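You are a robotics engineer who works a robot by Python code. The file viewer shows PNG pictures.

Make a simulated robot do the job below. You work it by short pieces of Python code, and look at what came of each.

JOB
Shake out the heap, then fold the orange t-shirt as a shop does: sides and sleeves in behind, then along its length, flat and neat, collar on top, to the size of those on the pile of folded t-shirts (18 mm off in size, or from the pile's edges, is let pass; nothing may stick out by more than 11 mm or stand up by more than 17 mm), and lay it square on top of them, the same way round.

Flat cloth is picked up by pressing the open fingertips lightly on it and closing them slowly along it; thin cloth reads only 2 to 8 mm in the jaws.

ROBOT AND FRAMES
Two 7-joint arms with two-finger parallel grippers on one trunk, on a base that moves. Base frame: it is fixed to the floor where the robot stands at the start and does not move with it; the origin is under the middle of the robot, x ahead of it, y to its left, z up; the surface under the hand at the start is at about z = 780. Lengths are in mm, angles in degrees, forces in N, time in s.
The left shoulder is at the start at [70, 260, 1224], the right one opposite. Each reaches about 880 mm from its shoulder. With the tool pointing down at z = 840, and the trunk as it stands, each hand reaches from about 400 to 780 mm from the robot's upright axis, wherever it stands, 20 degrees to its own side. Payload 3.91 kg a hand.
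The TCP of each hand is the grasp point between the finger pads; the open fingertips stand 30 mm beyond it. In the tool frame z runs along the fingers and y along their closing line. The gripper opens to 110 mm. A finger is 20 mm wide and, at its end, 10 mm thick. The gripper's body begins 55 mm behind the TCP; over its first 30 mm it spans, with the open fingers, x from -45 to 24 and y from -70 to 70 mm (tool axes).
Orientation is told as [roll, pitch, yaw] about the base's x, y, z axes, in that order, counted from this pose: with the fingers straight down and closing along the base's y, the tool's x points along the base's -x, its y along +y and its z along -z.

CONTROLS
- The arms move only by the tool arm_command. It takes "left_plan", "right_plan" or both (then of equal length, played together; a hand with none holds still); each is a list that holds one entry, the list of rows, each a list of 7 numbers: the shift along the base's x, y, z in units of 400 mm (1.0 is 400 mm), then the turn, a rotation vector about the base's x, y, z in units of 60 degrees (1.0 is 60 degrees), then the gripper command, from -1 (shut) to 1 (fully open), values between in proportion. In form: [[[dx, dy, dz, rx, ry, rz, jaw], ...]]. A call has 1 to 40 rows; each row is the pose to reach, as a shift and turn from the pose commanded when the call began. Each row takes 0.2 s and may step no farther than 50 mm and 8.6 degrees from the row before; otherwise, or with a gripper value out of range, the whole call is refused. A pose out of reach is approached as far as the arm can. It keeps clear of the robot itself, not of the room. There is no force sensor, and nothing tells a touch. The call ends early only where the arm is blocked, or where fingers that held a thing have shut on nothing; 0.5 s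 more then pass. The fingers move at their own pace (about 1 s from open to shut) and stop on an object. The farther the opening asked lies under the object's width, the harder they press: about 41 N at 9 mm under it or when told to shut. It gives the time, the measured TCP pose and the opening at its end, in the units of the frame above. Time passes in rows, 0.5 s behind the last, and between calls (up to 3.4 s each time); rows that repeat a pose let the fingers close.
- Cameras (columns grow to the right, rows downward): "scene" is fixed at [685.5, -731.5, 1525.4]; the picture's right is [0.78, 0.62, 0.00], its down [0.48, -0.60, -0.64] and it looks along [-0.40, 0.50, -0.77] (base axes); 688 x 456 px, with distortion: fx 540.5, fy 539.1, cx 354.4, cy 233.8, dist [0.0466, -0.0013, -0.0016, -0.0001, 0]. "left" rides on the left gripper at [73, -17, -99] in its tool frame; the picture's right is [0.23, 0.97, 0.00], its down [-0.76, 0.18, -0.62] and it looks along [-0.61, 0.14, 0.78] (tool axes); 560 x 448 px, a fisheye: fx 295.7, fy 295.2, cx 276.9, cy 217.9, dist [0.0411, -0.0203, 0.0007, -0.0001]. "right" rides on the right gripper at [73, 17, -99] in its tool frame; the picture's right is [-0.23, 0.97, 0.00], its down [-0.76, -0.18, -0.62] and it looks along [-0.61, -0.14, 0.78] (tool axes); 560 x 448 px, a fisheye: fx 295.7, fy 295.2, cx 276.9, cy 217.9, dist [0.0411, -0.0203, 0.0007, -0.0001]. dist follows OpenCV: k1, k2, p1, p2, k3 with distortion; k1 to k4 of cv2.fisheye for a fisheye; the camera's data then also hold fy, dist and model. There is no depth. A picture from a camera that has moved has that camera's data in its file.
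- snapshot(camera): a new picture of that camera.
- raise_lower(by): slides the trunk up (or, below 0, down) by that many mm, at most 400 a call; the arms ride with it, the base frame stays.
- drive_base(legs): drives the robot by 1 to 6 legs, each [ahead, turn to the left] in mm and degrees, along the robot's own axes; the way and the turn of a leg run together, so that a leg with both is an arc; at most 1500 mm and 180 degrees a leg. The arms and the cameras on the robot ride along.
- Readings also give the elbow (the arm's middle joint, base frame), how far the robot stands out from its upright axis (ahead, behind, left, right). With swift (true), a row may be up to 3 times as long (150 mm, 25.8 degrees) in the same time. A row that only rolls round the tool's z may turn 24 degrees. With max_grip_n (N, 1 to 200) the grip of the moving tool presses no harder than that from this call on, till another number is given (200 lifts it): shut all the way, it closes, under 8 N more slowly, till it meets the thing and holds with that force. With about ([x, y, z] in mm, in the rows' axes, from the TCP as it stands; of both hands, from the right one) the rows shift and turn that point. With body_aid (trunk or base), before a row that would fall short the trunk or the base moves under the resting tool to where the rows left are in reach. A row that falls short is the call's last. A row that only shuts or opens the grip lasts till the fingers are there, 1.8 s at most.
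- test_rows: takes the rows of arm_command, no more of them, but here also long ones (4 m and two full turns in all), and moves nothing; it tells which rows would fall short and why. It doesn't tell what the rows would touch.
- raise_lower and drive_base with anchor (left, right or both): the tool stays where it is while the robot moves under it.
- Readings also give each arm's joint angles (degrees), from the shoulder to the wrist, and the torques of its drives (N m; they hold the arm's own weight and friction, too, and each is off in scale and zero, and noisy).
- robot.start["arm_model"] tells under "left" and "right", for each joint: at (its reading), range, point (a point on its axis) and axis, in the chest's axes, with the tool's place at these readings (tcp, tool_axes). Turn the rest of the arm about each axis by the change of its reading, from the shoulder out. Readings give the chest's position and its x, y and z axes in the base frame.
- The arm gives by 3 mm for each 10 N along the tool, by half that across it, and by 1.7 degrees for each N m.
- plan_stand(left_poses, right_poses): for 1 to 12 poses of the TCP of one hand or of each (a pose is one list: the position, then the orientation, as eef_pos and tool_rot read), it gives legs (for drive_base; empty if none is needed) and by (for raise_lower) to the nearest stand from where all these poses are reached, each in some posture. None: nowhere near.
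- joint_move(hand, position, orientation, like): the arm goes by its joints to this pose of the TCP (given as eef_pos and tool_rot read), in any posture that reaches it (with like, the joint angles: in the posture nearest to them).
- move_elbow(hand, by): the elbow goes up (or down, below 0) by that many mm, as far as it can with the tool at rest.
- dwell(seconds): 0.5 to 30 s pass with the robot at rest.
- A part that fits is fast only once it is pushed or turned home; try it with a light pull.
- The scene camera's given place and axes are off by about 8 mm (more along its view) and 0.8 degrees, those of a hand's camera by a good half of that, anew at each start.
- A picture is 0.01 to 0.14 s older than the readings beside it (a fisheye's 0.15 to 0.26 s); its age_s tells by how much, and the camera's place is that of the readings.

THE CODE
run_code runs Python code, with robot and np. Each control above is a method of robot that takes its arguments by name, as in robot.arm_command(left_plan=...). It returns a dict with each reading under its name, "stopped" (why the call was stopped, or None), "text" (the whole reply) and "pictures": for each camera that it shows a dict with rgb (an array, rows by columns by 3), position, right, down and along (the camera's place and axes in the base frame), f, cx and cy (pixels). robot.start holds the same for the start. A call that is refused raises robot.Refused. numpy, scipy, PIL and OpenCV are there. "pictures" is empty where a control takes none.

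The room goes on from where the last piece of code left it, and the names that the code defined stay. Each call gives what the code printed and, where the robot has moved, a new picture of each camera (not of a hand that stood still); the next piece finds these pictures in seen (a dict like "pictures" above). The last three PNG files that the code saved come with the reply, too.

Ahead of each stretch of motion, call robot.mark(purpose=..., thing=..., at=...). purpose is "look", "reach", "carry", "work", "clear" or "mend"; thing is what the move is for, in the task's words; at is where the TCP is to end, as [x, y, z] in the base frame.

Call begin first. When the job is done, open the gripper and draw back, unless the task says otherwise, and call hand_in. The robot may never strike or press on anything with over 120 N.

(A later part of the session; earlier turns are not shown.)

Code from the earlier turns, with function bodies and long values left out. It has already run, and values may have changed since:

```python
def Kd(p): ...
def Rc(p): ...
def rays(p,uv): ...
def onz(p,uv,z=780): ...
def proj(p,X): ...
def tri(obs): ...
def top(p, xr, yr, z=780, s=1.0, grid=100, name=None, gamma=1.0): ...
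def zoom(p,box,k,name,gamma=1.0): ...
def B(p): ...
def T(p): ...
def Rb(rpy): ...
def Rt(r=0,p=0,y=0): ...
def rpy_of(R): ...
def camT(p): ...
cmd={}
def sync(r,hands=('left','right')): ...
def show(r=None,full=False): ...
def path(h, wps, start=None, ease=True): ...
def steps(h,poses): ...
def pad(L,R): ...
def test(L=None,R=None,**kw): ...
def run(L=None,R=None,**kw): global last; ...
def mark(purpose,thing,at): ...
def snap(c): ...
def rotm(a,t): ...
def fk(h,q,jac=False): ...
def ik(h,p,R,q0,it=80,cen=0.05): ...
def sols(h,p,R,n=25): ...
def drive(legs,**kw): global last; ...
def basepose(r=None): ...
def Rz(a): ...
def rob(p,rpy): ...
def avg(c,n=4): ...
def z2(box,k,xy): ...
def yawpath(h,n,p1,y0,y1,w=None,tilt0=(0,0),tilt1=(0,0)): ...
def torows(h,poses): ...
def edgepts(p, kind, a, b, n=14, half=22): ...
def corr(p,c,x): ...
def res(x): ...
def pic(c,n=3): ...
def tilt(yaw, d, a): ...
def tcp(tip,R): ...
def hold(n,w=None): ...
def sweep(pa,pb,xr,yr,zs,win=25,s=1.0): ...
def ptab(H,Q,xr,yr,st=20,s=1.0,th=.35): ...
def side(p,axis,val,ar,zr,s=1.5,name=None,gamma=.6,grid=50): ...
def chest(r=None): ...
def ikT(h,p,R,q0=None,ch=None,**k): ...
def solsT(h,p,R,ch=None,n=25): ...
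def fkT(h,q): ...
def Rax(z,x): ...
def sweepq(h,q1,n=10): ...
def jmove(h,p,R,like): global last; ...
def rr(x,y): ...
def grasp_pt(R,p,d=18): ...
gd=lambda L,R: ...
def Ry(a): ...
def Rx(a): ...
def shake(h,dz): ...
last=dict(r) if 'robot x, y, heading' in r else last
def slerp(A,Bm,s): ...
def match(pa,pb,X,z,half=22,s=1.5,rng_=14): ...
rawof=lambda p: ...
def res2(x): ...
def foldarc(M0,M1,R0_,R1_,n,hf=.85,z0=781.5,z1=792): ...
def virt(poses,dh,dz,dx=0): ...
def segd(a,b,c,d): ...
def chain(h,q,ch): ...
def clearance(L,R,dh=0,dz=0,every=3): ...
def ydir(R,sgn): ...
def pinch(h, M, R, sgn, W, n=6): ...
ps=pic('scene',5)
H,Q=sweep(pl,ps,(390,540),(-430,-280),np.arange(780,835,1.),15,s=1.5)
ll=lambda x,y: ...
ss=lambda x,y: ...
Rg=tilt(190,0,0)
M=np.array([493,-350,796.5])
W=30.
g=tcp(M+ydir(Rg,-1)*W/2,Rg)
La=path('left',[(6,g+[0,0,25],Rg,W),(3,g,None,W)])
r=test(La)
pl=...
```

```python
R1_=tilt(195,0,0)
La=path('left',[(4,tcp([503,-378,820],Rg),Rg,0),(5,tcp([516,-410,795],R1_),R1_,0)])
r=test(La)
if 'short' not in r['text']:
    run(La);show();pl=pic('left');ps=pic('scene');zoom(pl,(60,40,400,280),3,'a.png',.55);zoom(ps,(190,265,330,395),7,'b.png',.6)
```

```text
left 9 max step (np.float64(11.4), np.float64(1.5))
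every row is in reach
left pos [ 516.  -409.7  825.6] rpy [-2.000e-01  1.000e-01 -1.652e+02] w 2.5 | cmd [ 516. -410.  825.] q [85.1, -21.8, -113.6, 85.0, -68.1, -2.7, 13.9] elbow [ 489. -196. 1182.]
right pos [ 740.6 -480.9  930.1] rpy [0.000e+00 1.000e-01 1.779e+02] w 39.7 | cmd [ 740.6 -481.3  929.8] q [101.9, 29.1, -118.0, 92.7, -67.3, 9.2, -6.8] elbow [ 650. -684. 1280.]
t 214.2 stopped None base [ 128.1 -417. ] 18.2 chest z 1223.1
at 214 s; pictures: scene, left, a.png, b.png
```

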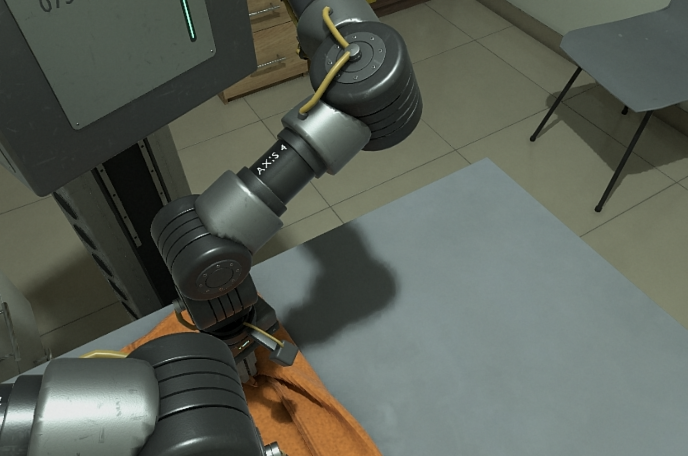

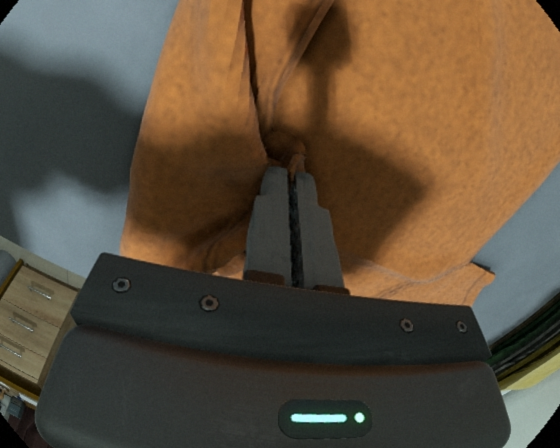

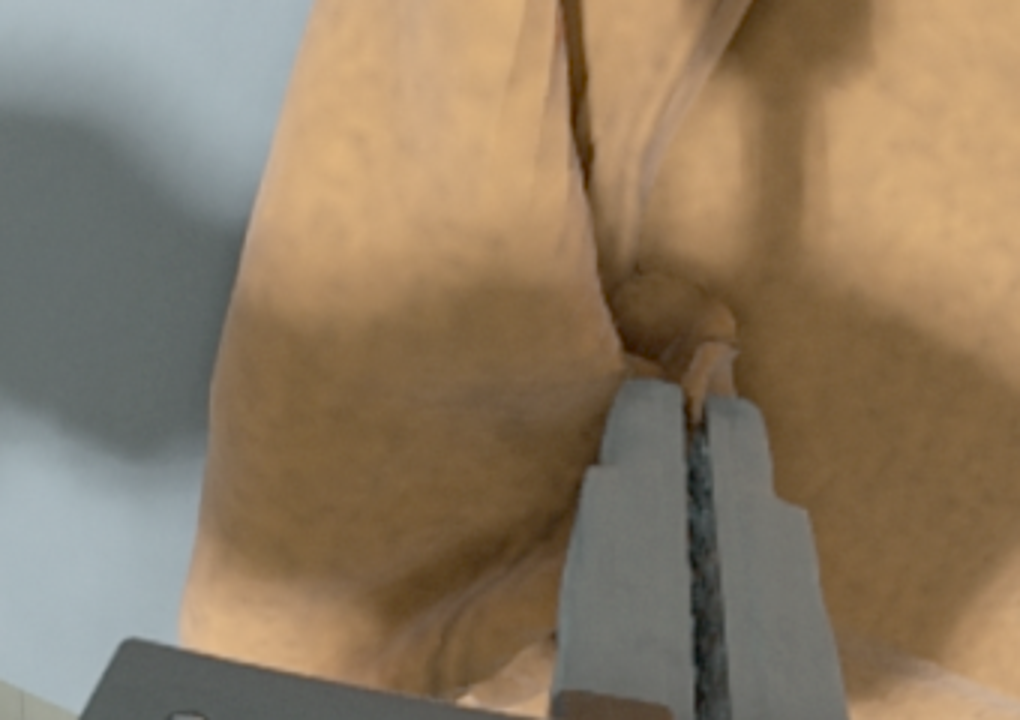

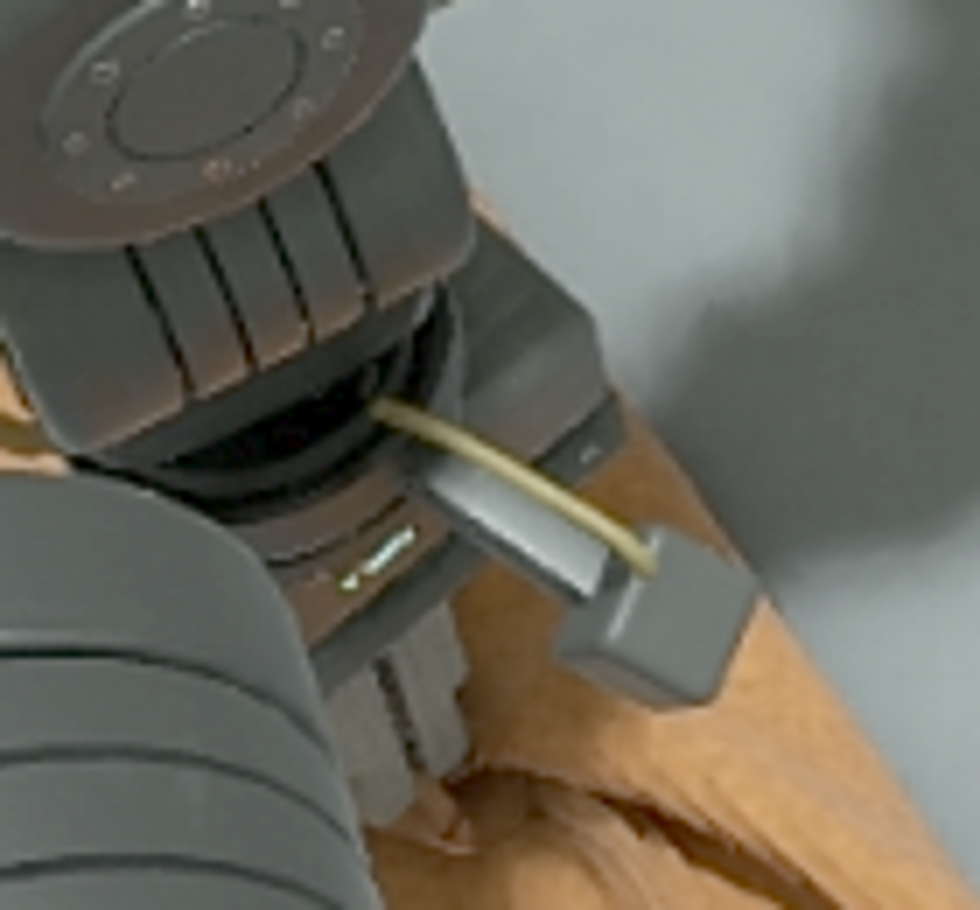

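```python
p0=cmd['left'][0]
La=path('left',[hold(3,18),(3,p0+[0,0,30],None,22),(6,[500,-350,940],tilt(180,0,0),60)])
Rp=path('right',[hold(3),(9,[720,-600,960],tilt(170,0,0),40)])
r=test(La,Rp)
if 'short' not in r['text']:
    mark('clear','left cuff of the orange t-shirt',La[-1][0]);run(La,Rp);show()
    pl=pic('left',4);pr=pic('right',4);ps=pic('scene',4)
    top(ps,(310,770),(-680,-200),z=788,s=2,grid=50,name='a.png',gamma=.8)
    top(pl,(310,620),(-600,-250),z=790,s=3,grid=50,name='b.png',gamma=.7)
    zoom(ps,(190,265,370,440),6,'c.png',.7)
```

```text
left 12 max step (np.float64(24.1), np.float64(3.6))
right 12 max step (np.float64(20.6), np.float64(1.3))
every row is in reach
left pos [ 500.3 -350.2  940.1] rpy [  0.    0.2 179.9] w 59.6 | cmd [ 500. -350.  940.] q [101.3, -11.3, -106.4, 106.8, -69.1, 5.1, 9.2] elbow [ 489. -129. 1287.]
right pos [ 719.7 -600.2  959.5] rpy [ -0.2  -0.2 170.3] w 39.7 | cmd [ 720. -600.  960.] q [108.3, 47.0, -119.8, 105.6, -71.0, 7.9, -5.6] elbow [ 613. -799. 1297.]
t 217.6 stopped None base [ 128.1 -417. ] 18.2 chest z 1224.1
at 218 s; pictures: scene, right, left, a.png, b.png, c.png
```

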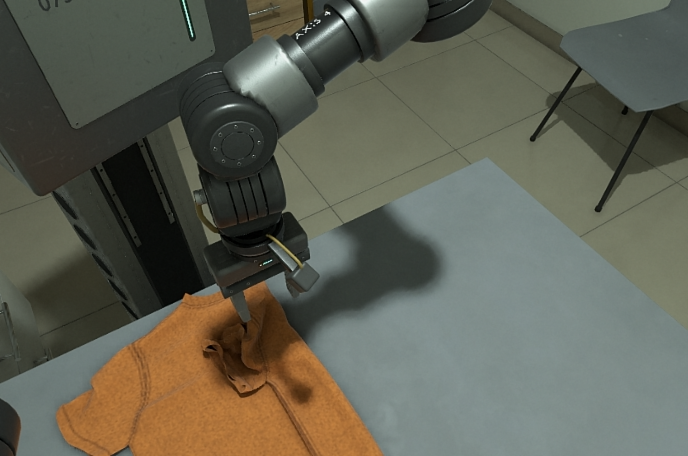

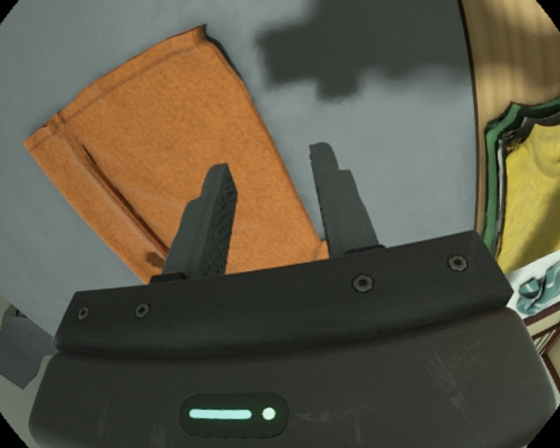

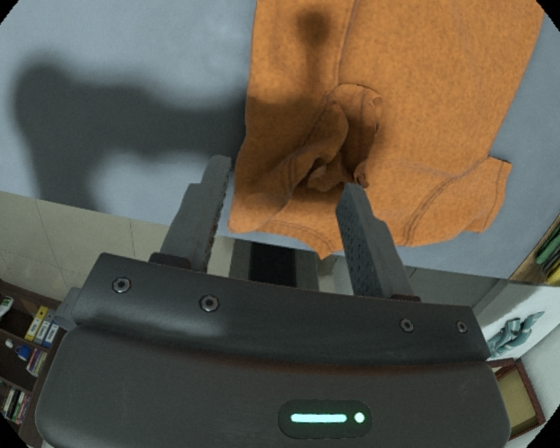

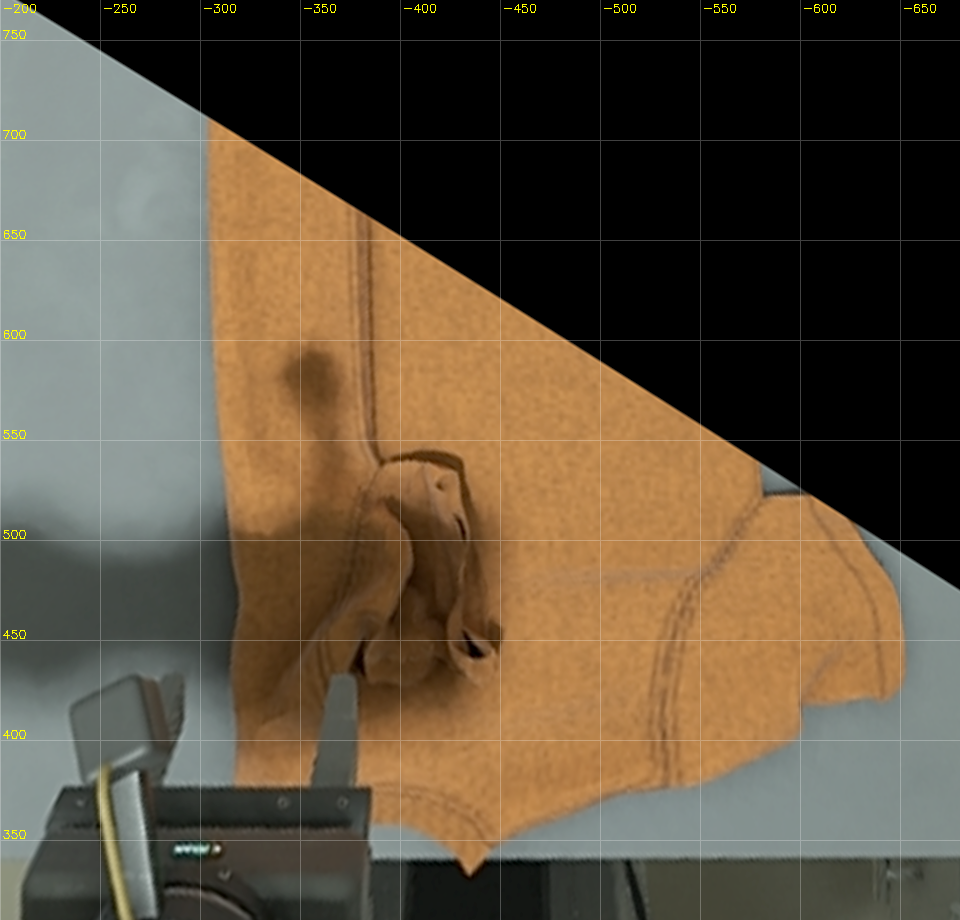

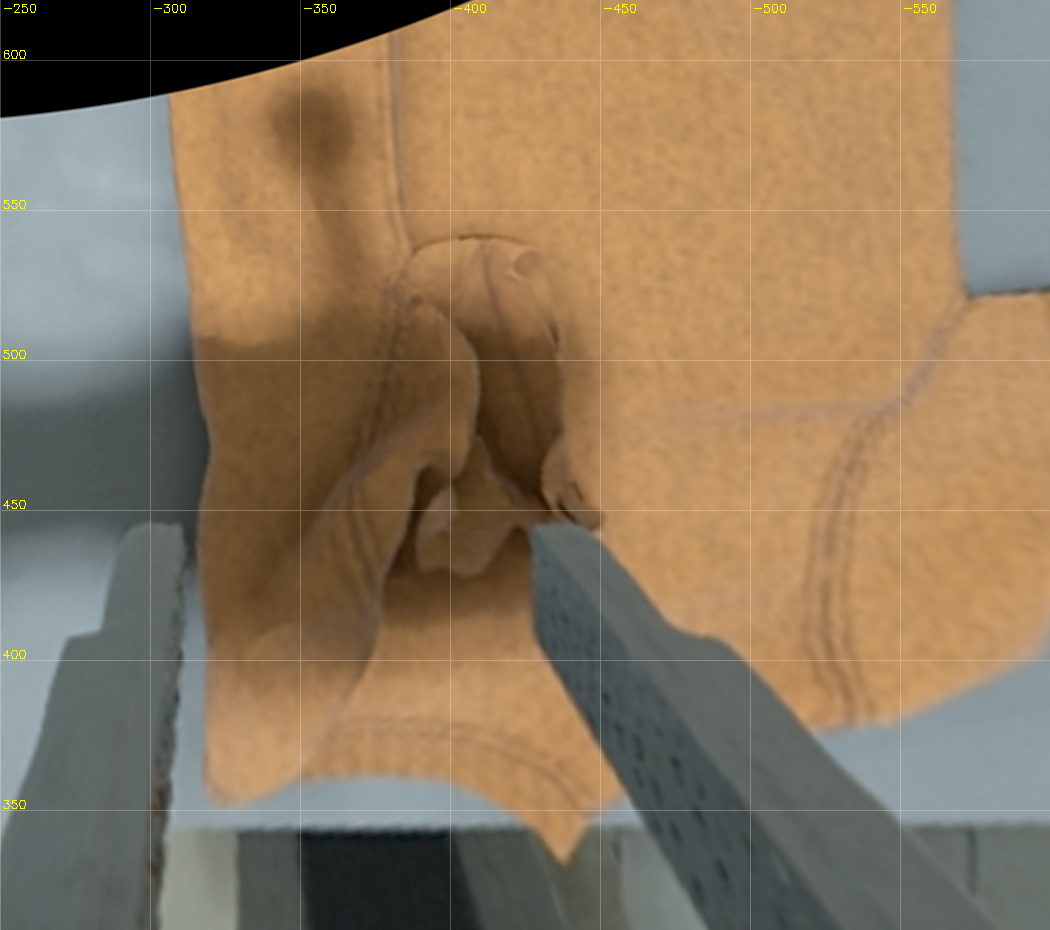

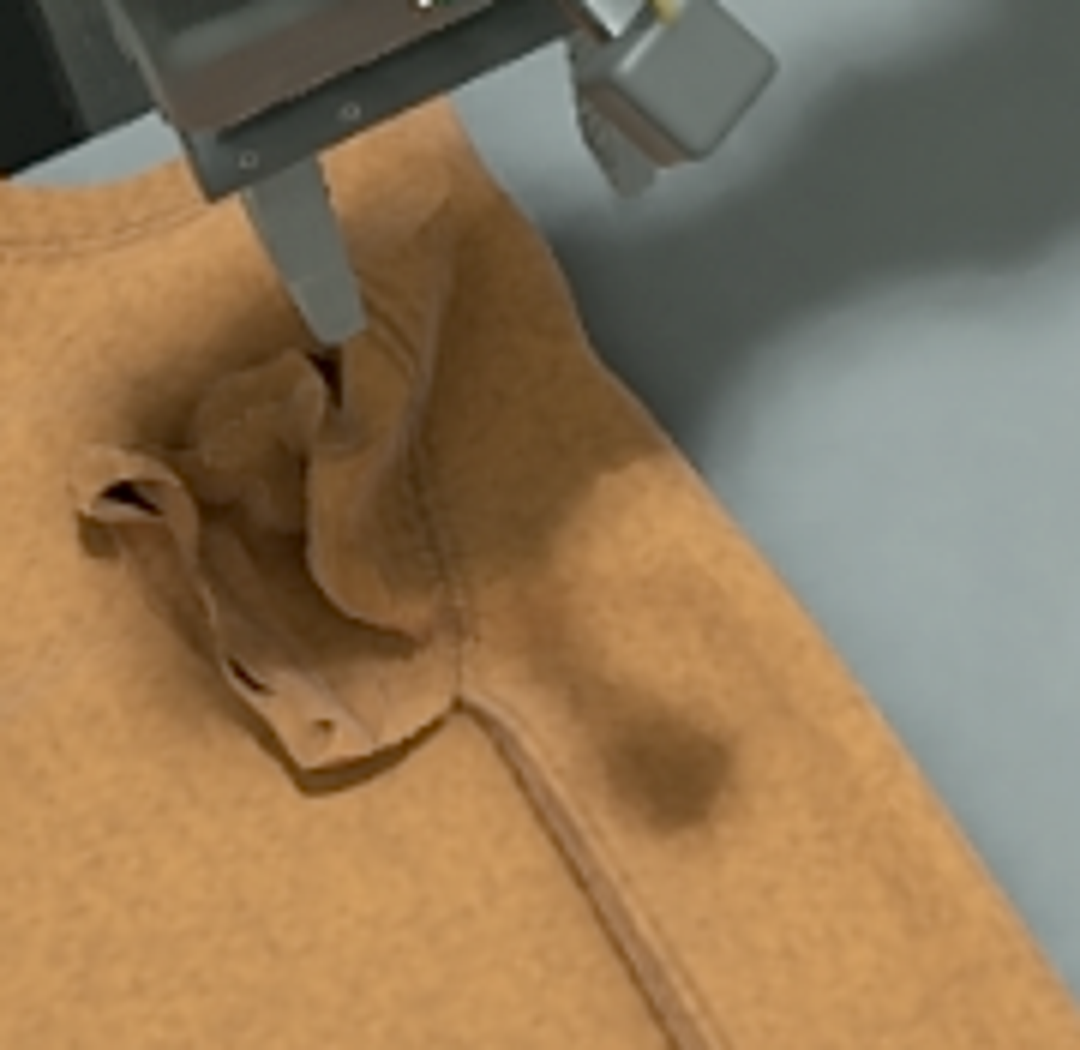

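```python
zoom(pl,(280,70,400,210),8,'a.png',.55);zoom(ps,(195,320,275,400),12,'b.png',.6)
H,Q=sweep(pl,ps,(410,550),(-460,-340),np.arange(780,835,1.),15,s=1.5);ptab(H,Q,(410,550),(-460,-340),10,1.5,.45)
```

```text
-345  -355  -365  -375  -385  -395  -405  -415  -425  -435  -445  -455
  545   785   780   780   781   787   787   787   784   784   826   780   780
  535   787   789   781   785   785   786   788   791   829     .   780   780
  525   794   804   796   796   785   786   789   792   798   797   795   780
  515   797   801   800   797   800   795   789   792   791     .   795   780
  505   793   798   798   797   798   802   796   790   830     .   780   780
  495   799   798   796   795   826   800   799   795   790     .   780   780
  485   799   797   795   795   809   810   800   793   792     .   782   781
  475   799   796   792   793   793   815     .   789   805     .   780   780
  465   814   803   802   815   814   813   805   795   804     .   780   780
  455   805   814   818   815   812   811     .   803     .   828   826   780
  445   812   818   819     .   807   808   830   797     .     .     .   793
  435   810   814   819     .     .   801   798   793   789     .     .   788
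  425   813   812     .     .   792   796   818   832   782     .     .     .
  415   810   810     .   786   786   802   782   802   783     .     .   780
at 218 s; pictures: a.png, b.png
```

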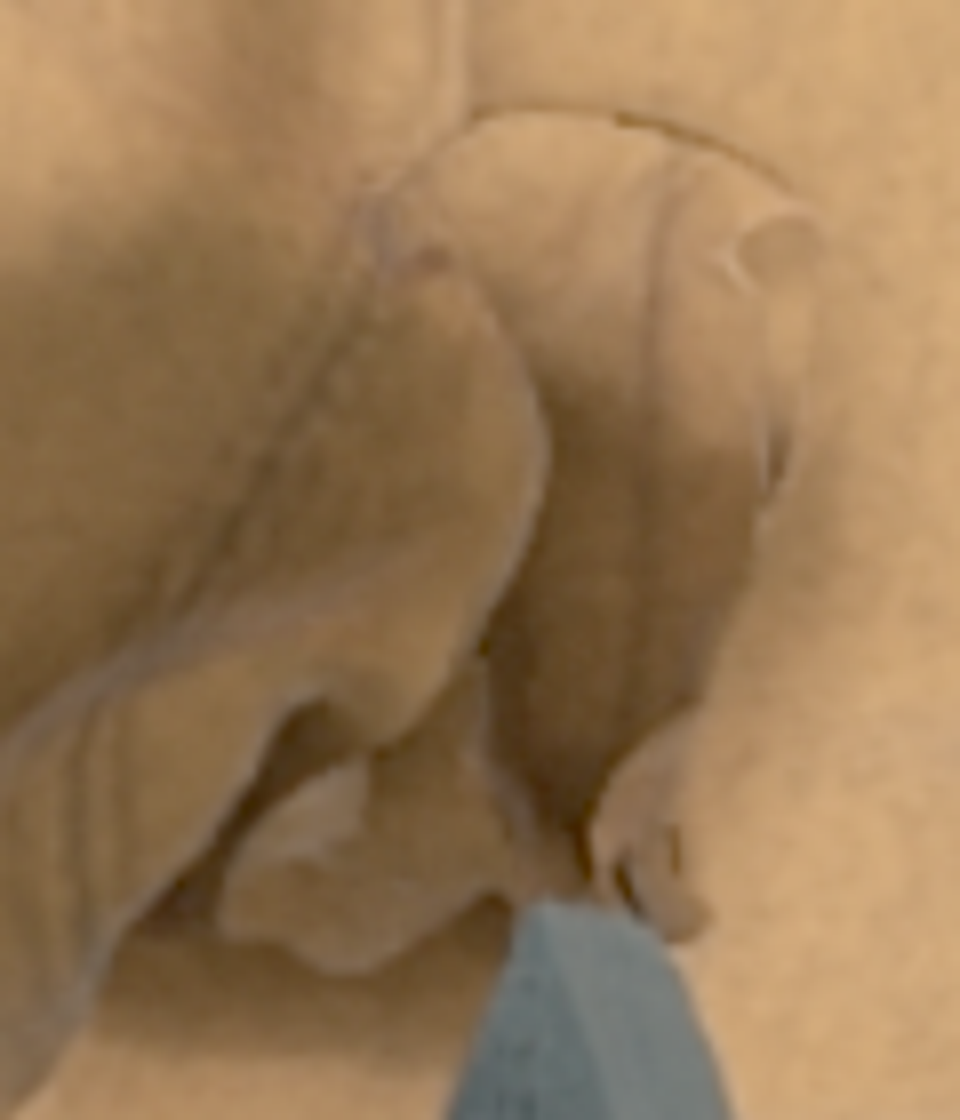

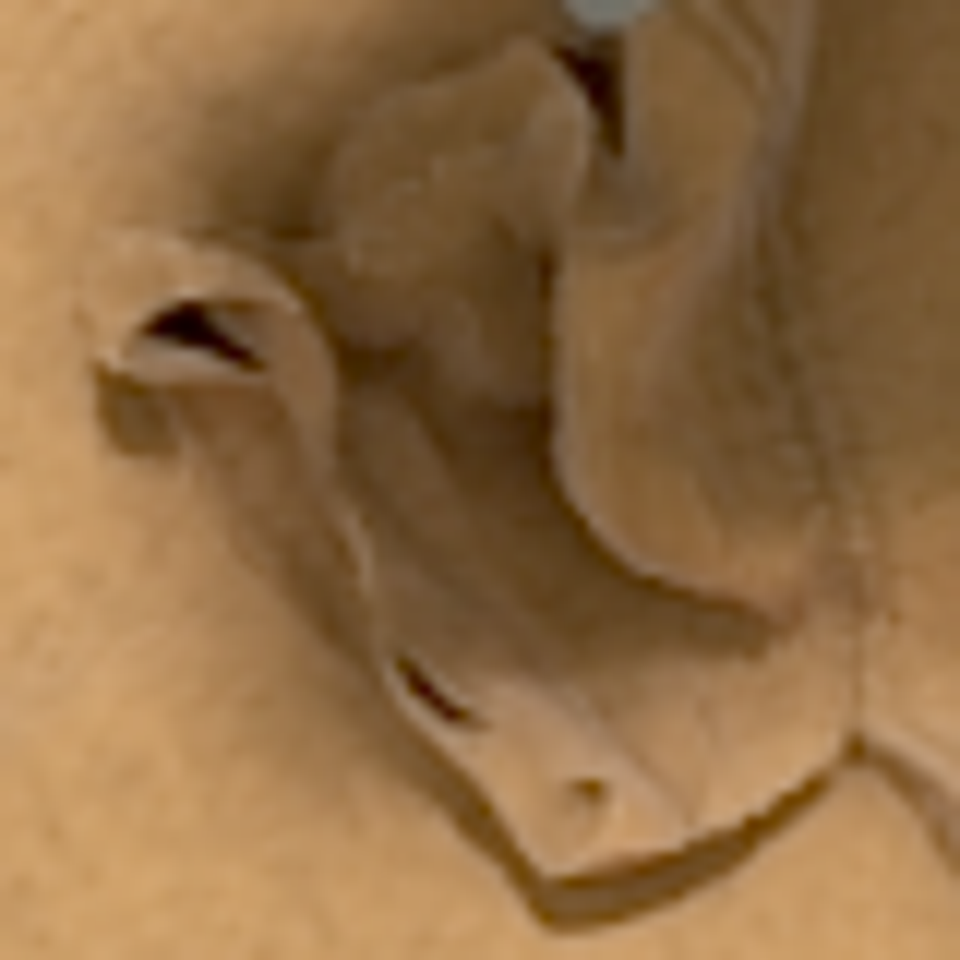

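```python
ll=lambda x,y:z2((280,70),8,(x,y));ss=lambda x,y:z2((195,320),12,(x,y))
for nm,a,b in(('loop left',(592,850),(300,300)),('loop far',(700,712),(330,450)),('loop right',(705,925),(105,365)),('hole',(628,885),(185,325)),('slit',(778,460),(430,695)),('under corner',(815,215),(555,878))):
    X,e=tri([(pl,ll(*a)),(ps,ss(*b))]);print(nm,np.round(X,1),e)
print(np.round(onz(ps,[ss(*b) for b in((300,300),(330,450),(105,365),(100,250),(200,235))],815)))
```

```text
loop left [ 462.  -424.5  808.9] [0.8, 0.8]
loop far [ 483.2 -429.2  810.7] [0.6, 0.6]
loop right [ 450.  -447.6  796.7] [0.5, 0.5]
hole [ 450.5 -437.   794.9] [1.8, 1.8]
slit [ 511.  -431.3  798.2] [0.2, 0.2]
under corner [ 537.3 -427.5  792.5] [0.4, 0.4]
[[ 465. -425.  815.]
 [ 485. -430.  815.]
 [ 461. -448.  815.]
 [ 446. -443.  815.]
 [ 450. -432.  815.]]
at 218 s; pictures: none, as the robot has not moved
```

```python
sync(last)
Rg=tilt(172,0,0);Rg=Rx(-8)@Rg;M=np.array([467,-420.5,798.5]);W=32.
g=tcp(M+ydir(Rg,-1)*W/2,Rg);print(g,M+ydir(Rg,-1)*W)
La=path('left',[(7,g+[0,0,25],Rg,W),(3,g,None,W)])
r=test(La)
if 'short' not in r['text']:
    mark('mend','left cuff of the orange t-shirt',g);run(La);show();pl=pic('left');zoom(pl,(180,60,400,260),5,'a.png',.55)
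```

```text
[ 464.77323038 -432.01490054  830.41314091] [ 462.54646077 -451.88018714  802.91019769]
left 10 max step (np.float64(24.6), np.float64(2.4))
every row is in reach
left pos [ 465.  -431.4  830.6] rpy [  7.7   0.8 172. ] w 32.3 | cmd [ 464.8 -432.   830.4] q [83.7, -18.8, -112.1, 97.7, -63.1, -9.3, -1.2] elbow [ 490. -177. 1175.]
right pos [ 719.7 -599.9  959.4] rpy [ -0.2  -0.2 170.3] w 39.7 | cmd [ 719.7 -600.2  959.5] q [108.2, 47.0, -119.8, 105.5, -71.0, 7.9, -5.6] elbow [ 613. -799. 1297.]
t 220.0 stopped None base [ 128.1 -417. ] 18.2 chest z 1224.5
at 220 s; pictures: scene, left, a.png
```

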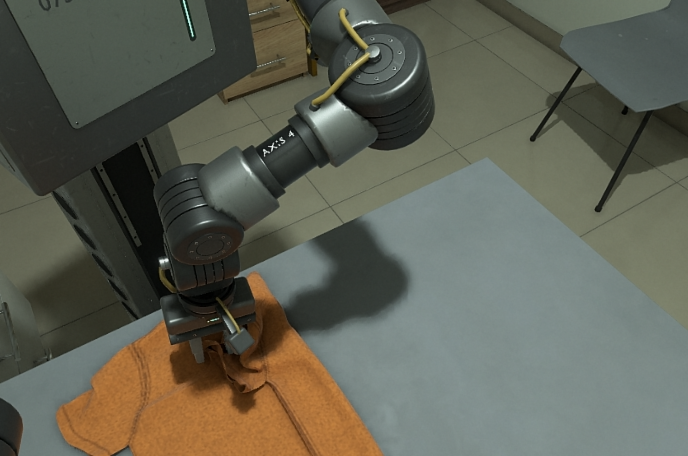

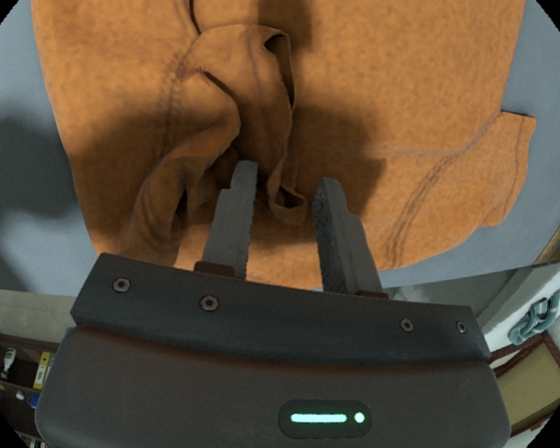

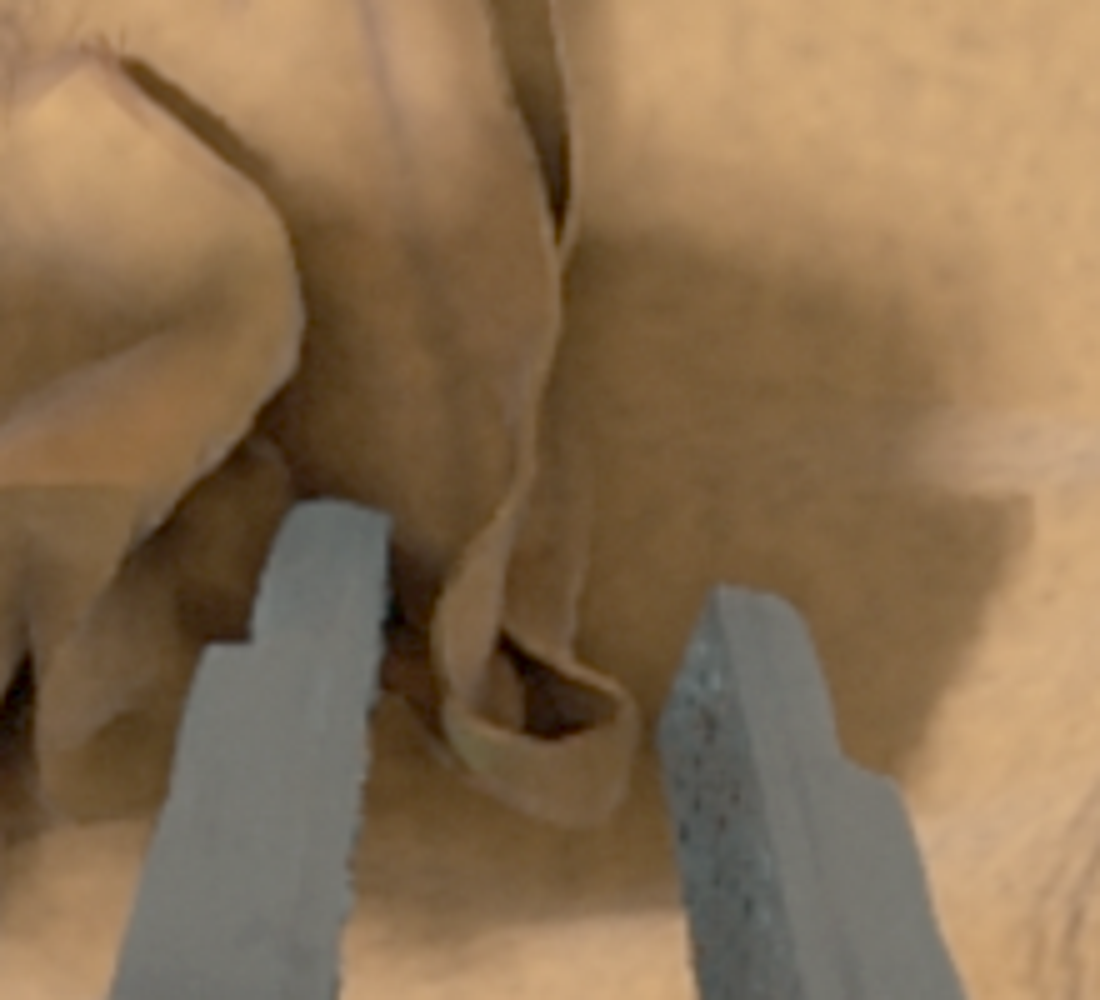

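```python
gc=tcp([463,-429,796.5],Rg)
La=path('left',[(1,gc+[0,-2,0],None,W),(5,gc,None,0),hold(1)])
run(La);print(last['left_width'])
if last['left_width']>1.2:
    Ru=tilt(178,0,0)
    La=path('left',[(5,tcp([450,-385,870],Ru),Ru,0),(6,tcp([440,-285,918],Ru),None,0)])
    run(La);show();pl=pic('left');ps=pic('scene');zoom(pl,(100,20,460,280),3,'a.png',.6);zoom(ps,(170,200,400,440),4,'b.png',.7)
```

```text
2.9
left pos [ 439.8 -284.1  948.5] rpy [  0.2  -0.2 178.1] w 2.9 | cmd [ 440. -285.  948.] q [101.7, -1.5, -105.0, 126.9, -70.5, 0.5, 16.9] elbow [ 480.  -65. 1292.]
right pos [ 719.7 -599.7  959.5] rpy [ -0.2  -0.2 170.3] w 39.7 | cmd [ 719.7 -600.2  959.5] q [108.3, 47.0, -119.8, 105.5, -71.1, 8.0, -5.5] elbow [ 613. -799. 1296.]
t 229.9 stopped None base [ 128.1 -417. ] 18.2 chest z 1223.4
at 230 s; pictures: scene, left, a.png, b.png
```

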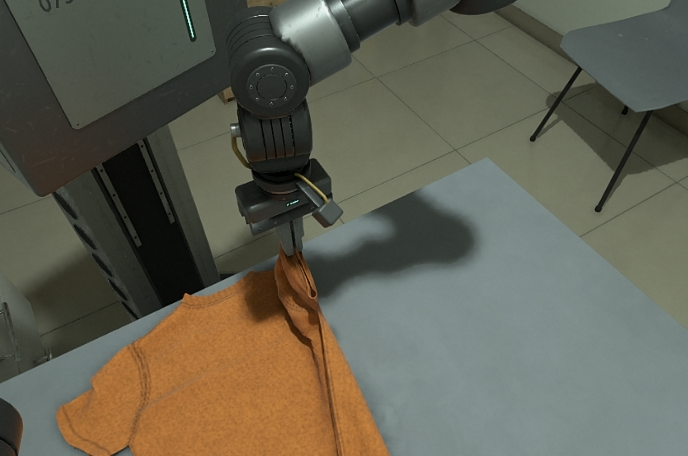

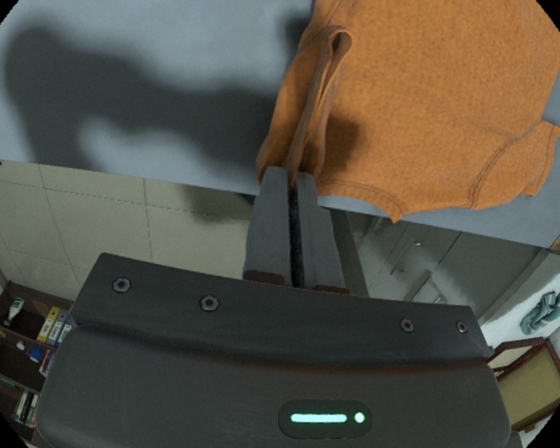

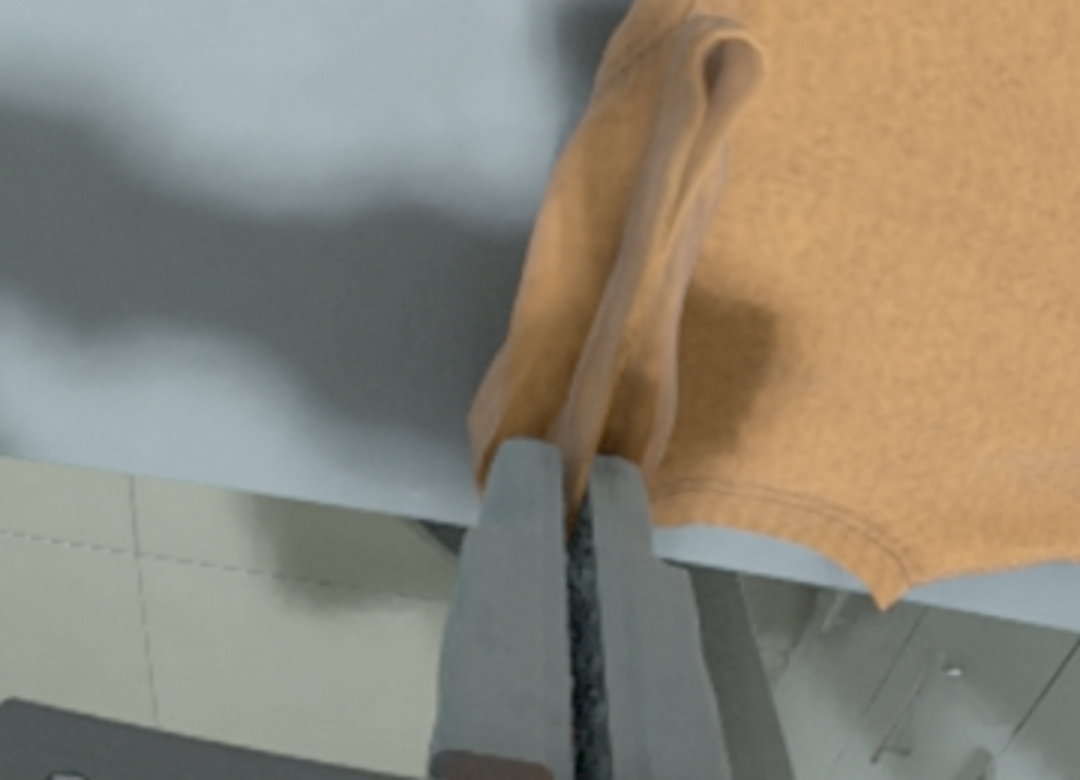

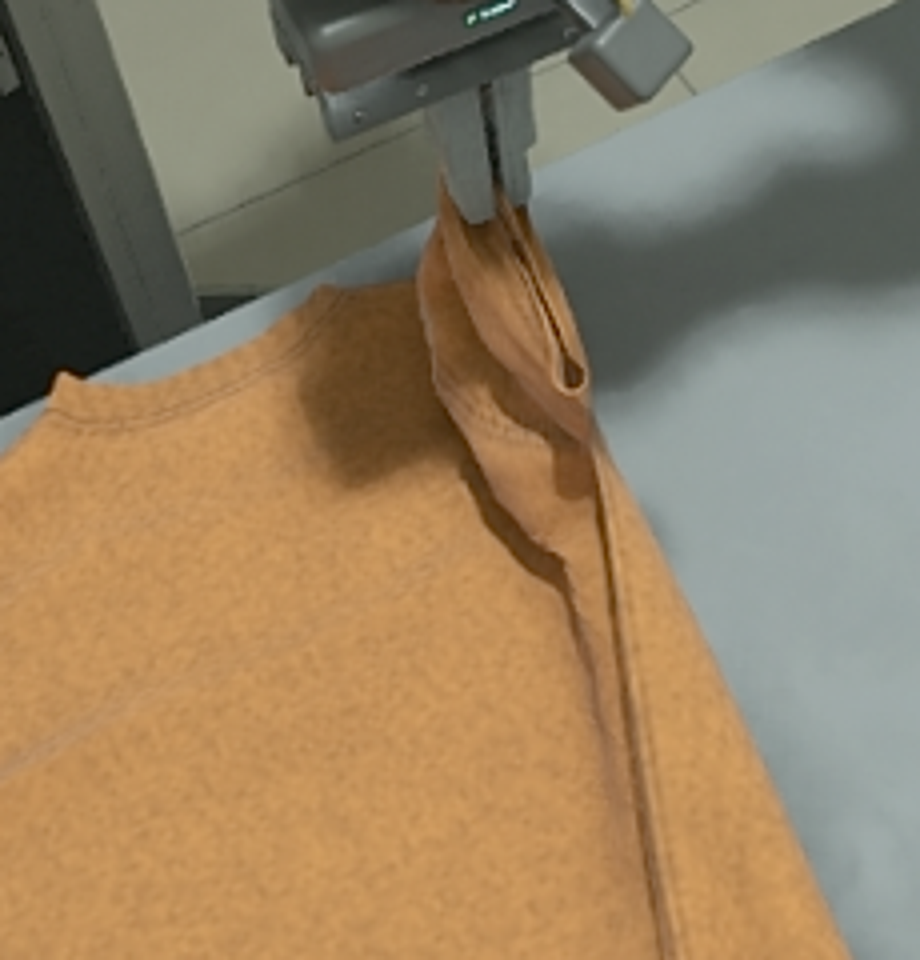

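```python
Re=tilt(190,0,0);La=[];n=12
for i in range(1,n+1):
    s=i/n;s=s-np.sin(2*np.pi*s)/(2*np.pi)*.6;th=np.pi/2*s;R=slerp(Ru,Rx(-5)@Re,s)
    La.append((tcp([440-5*s,-285-146*np.sin(th),796+122*np.cos(th)],R),R,0))
r=test(La)
if 'short' not in r['text']:
    mark('work','fold the left sleeve in',La[-1][0]);run(La);show();pl=pic('left');ps=pic('scene')
    zoom(pl,(30,0,390,280),3,'a.png',.6);top(ps,(310,770),(-680,-200),z=788,s=2,grid=50,name='b.png',gamma=.8);top(pl,(310,560),(-550,-250),z=790,s=3,grid=50,name='c.png',gamma=.7)
```

```text
left 12 max step (np.float64(27.9), np.float64(1.7))
every row is in reach
left pos [ 434.7 -428.   825.9] rpy [   5.    -1.1 -170. ] w 2.9 | cmd [ 435.  -428.4  825.9] q [82.3, -20.6, -112.2, 101.8, -67.2, -12.0, 23.0] elbow [ 487. -189. 1166.]
right pos [ 719.8 -599.8  959.4] rpy [ -0.2  -0.3 170.3] w 39.7 | cmd [ 719.7 -600.2  959.5] q [108.3, 47.0, -119.8, 105.5, -71.0, 7.9, -5.5] elbow [ 613. -799. 1297.]
t 233.1 stopped None base [ 128.1 -417. ] 18.2 chest z 1223.8
at 234 s; pictures: scene, left, a.png, b.png, c.png
```

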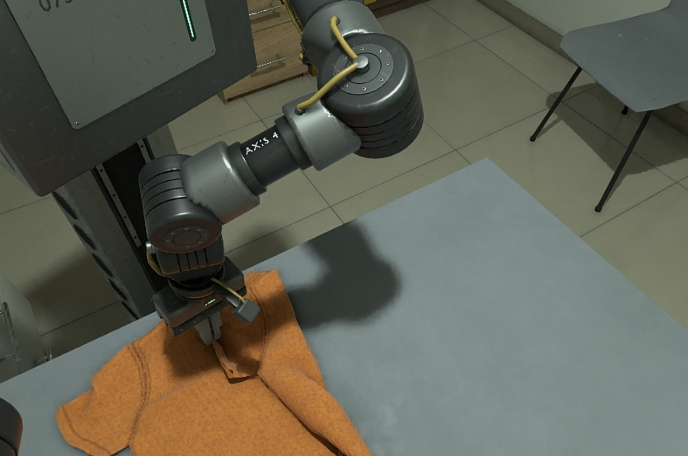

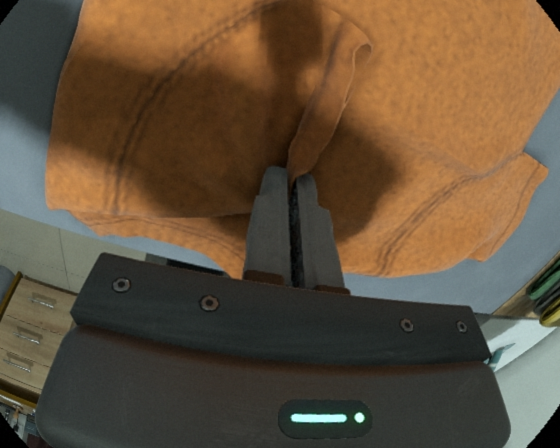

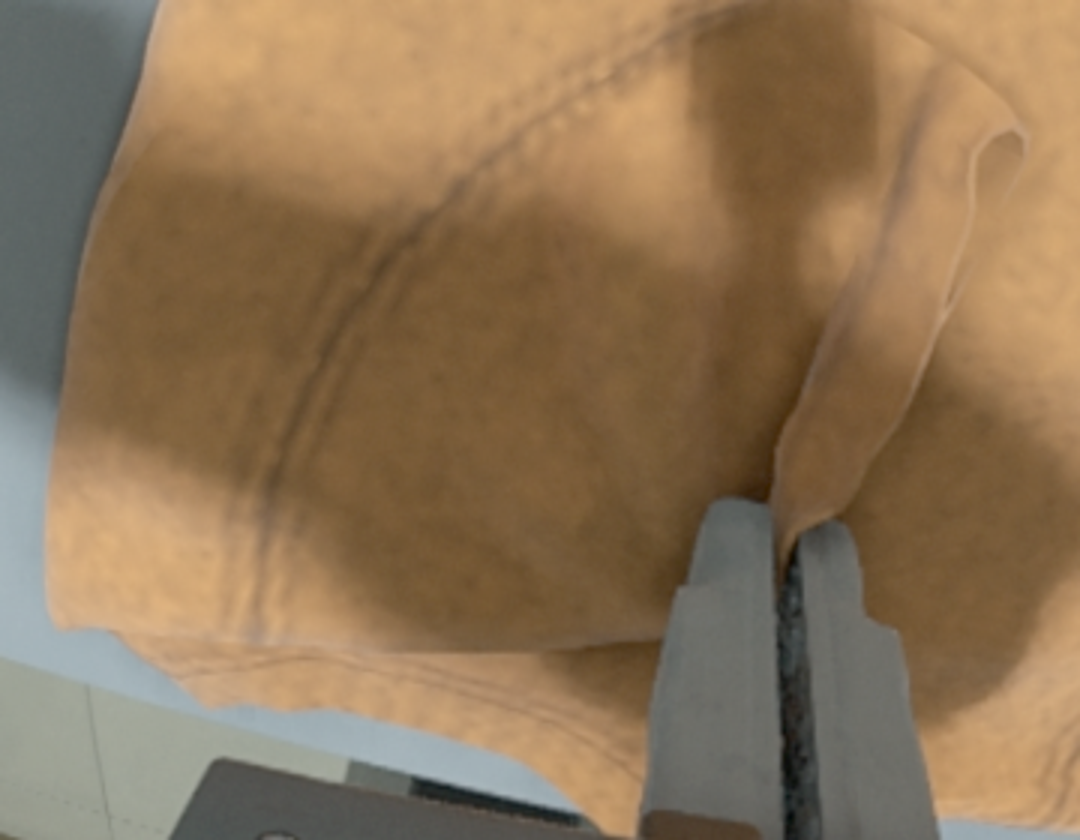

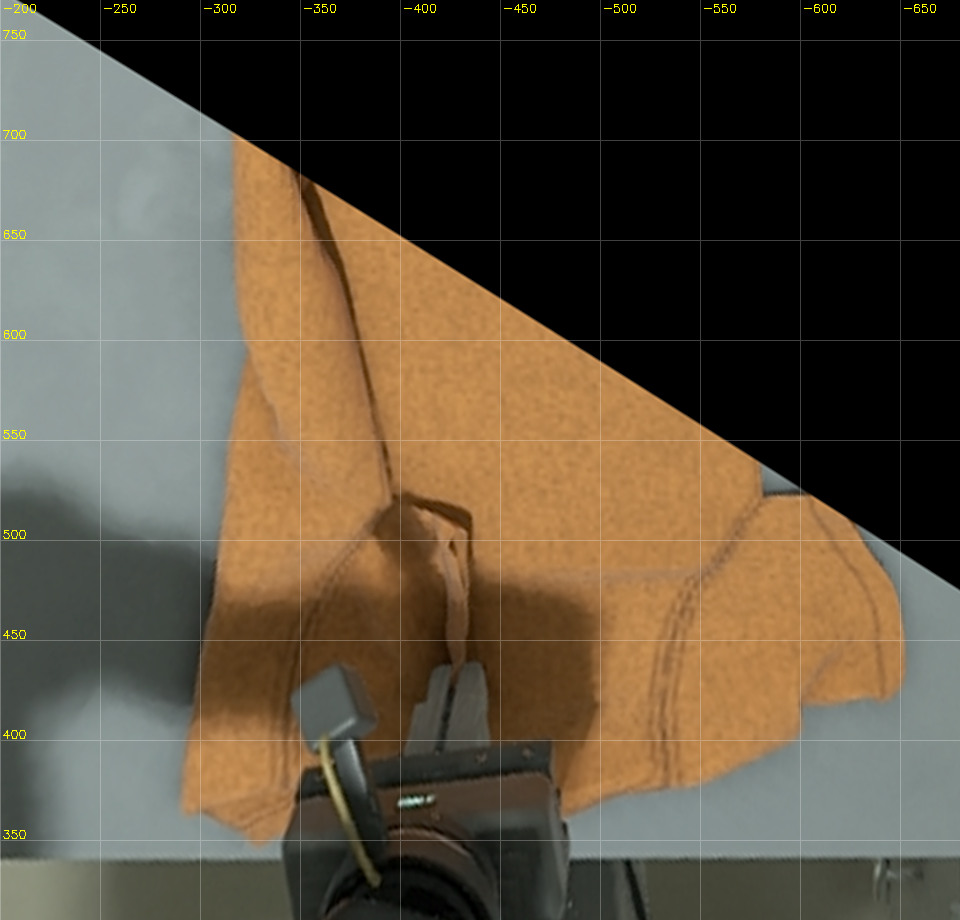

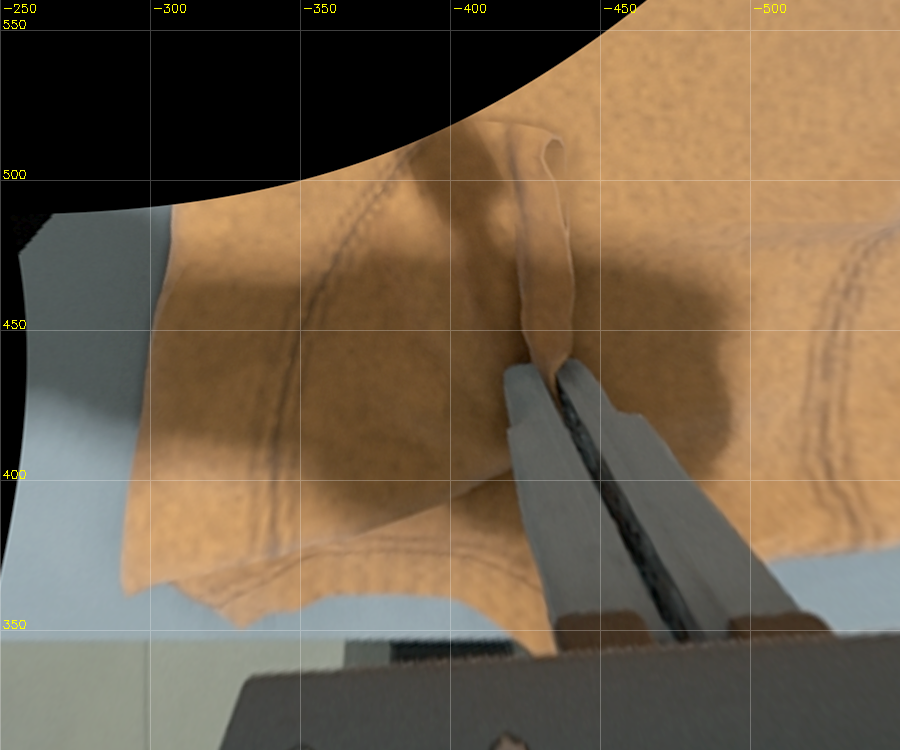

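```python
pr=pic('right',4);top(pr,(480,870),(-620,-230),z=788,s=2.4,grid=50,name='a.png',gamma=.8);zoom(pr,(0,10,260,290),4,'b.png',.7)
H,Q=sweep(pr,ps,(540,700),(-420,-290),np.arange(780,835,1.),19,s=1.5);ptab(H,Q,(540,700),(-420,-290),10,1.5,.4)
```

```text
-295  -305  -315  -325  -335  -345  -355  -365  -375  -385  -395  -405  -415
  695   806   806   819   823   828   800   807     .     .     .     .     .     .
  685   806     .     .     .   811   822     .     .     .   826   828   834     .
  675   780     .     .     .   825   834   804     .     .   829   829   834     .
  665   781   786   816   789   799   823   786   786   787   792   829   833     .
  655   781   786   815   819   820   821   813   786   786   793   804     .     .
  645   786   801   814     .   820   820   819   786   786   785   810   808   820
  635   783   818   815   828     .   819   819   786   786   785   785     .   808
  625   783     .   815   815   831   819   819   801   787   786   785   784   785
  615   784   805   804   815   817   818   818   800   787   786   785   785     .
  605   784     .     .   815   815   817   817   815   787   787   816     .     .
  595   783   830   832   814   815   816   817   814   789   787     .     .     .
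  585   821   822   808   814   814   814   816   788   791     .     .     .     .
  575   815   815   806     .     .     .     .     .     .     .     .   806     .
  565   794   782   784   799     .     .     .     .     .     .     .   806     .
  555     .     .     .     .     .     .     .     .     .     .     .   807     .
  545   817     .     .     .     .   834     .   810     .   793   794   807   780
at 234 s; pictures: a.png, b.png
```

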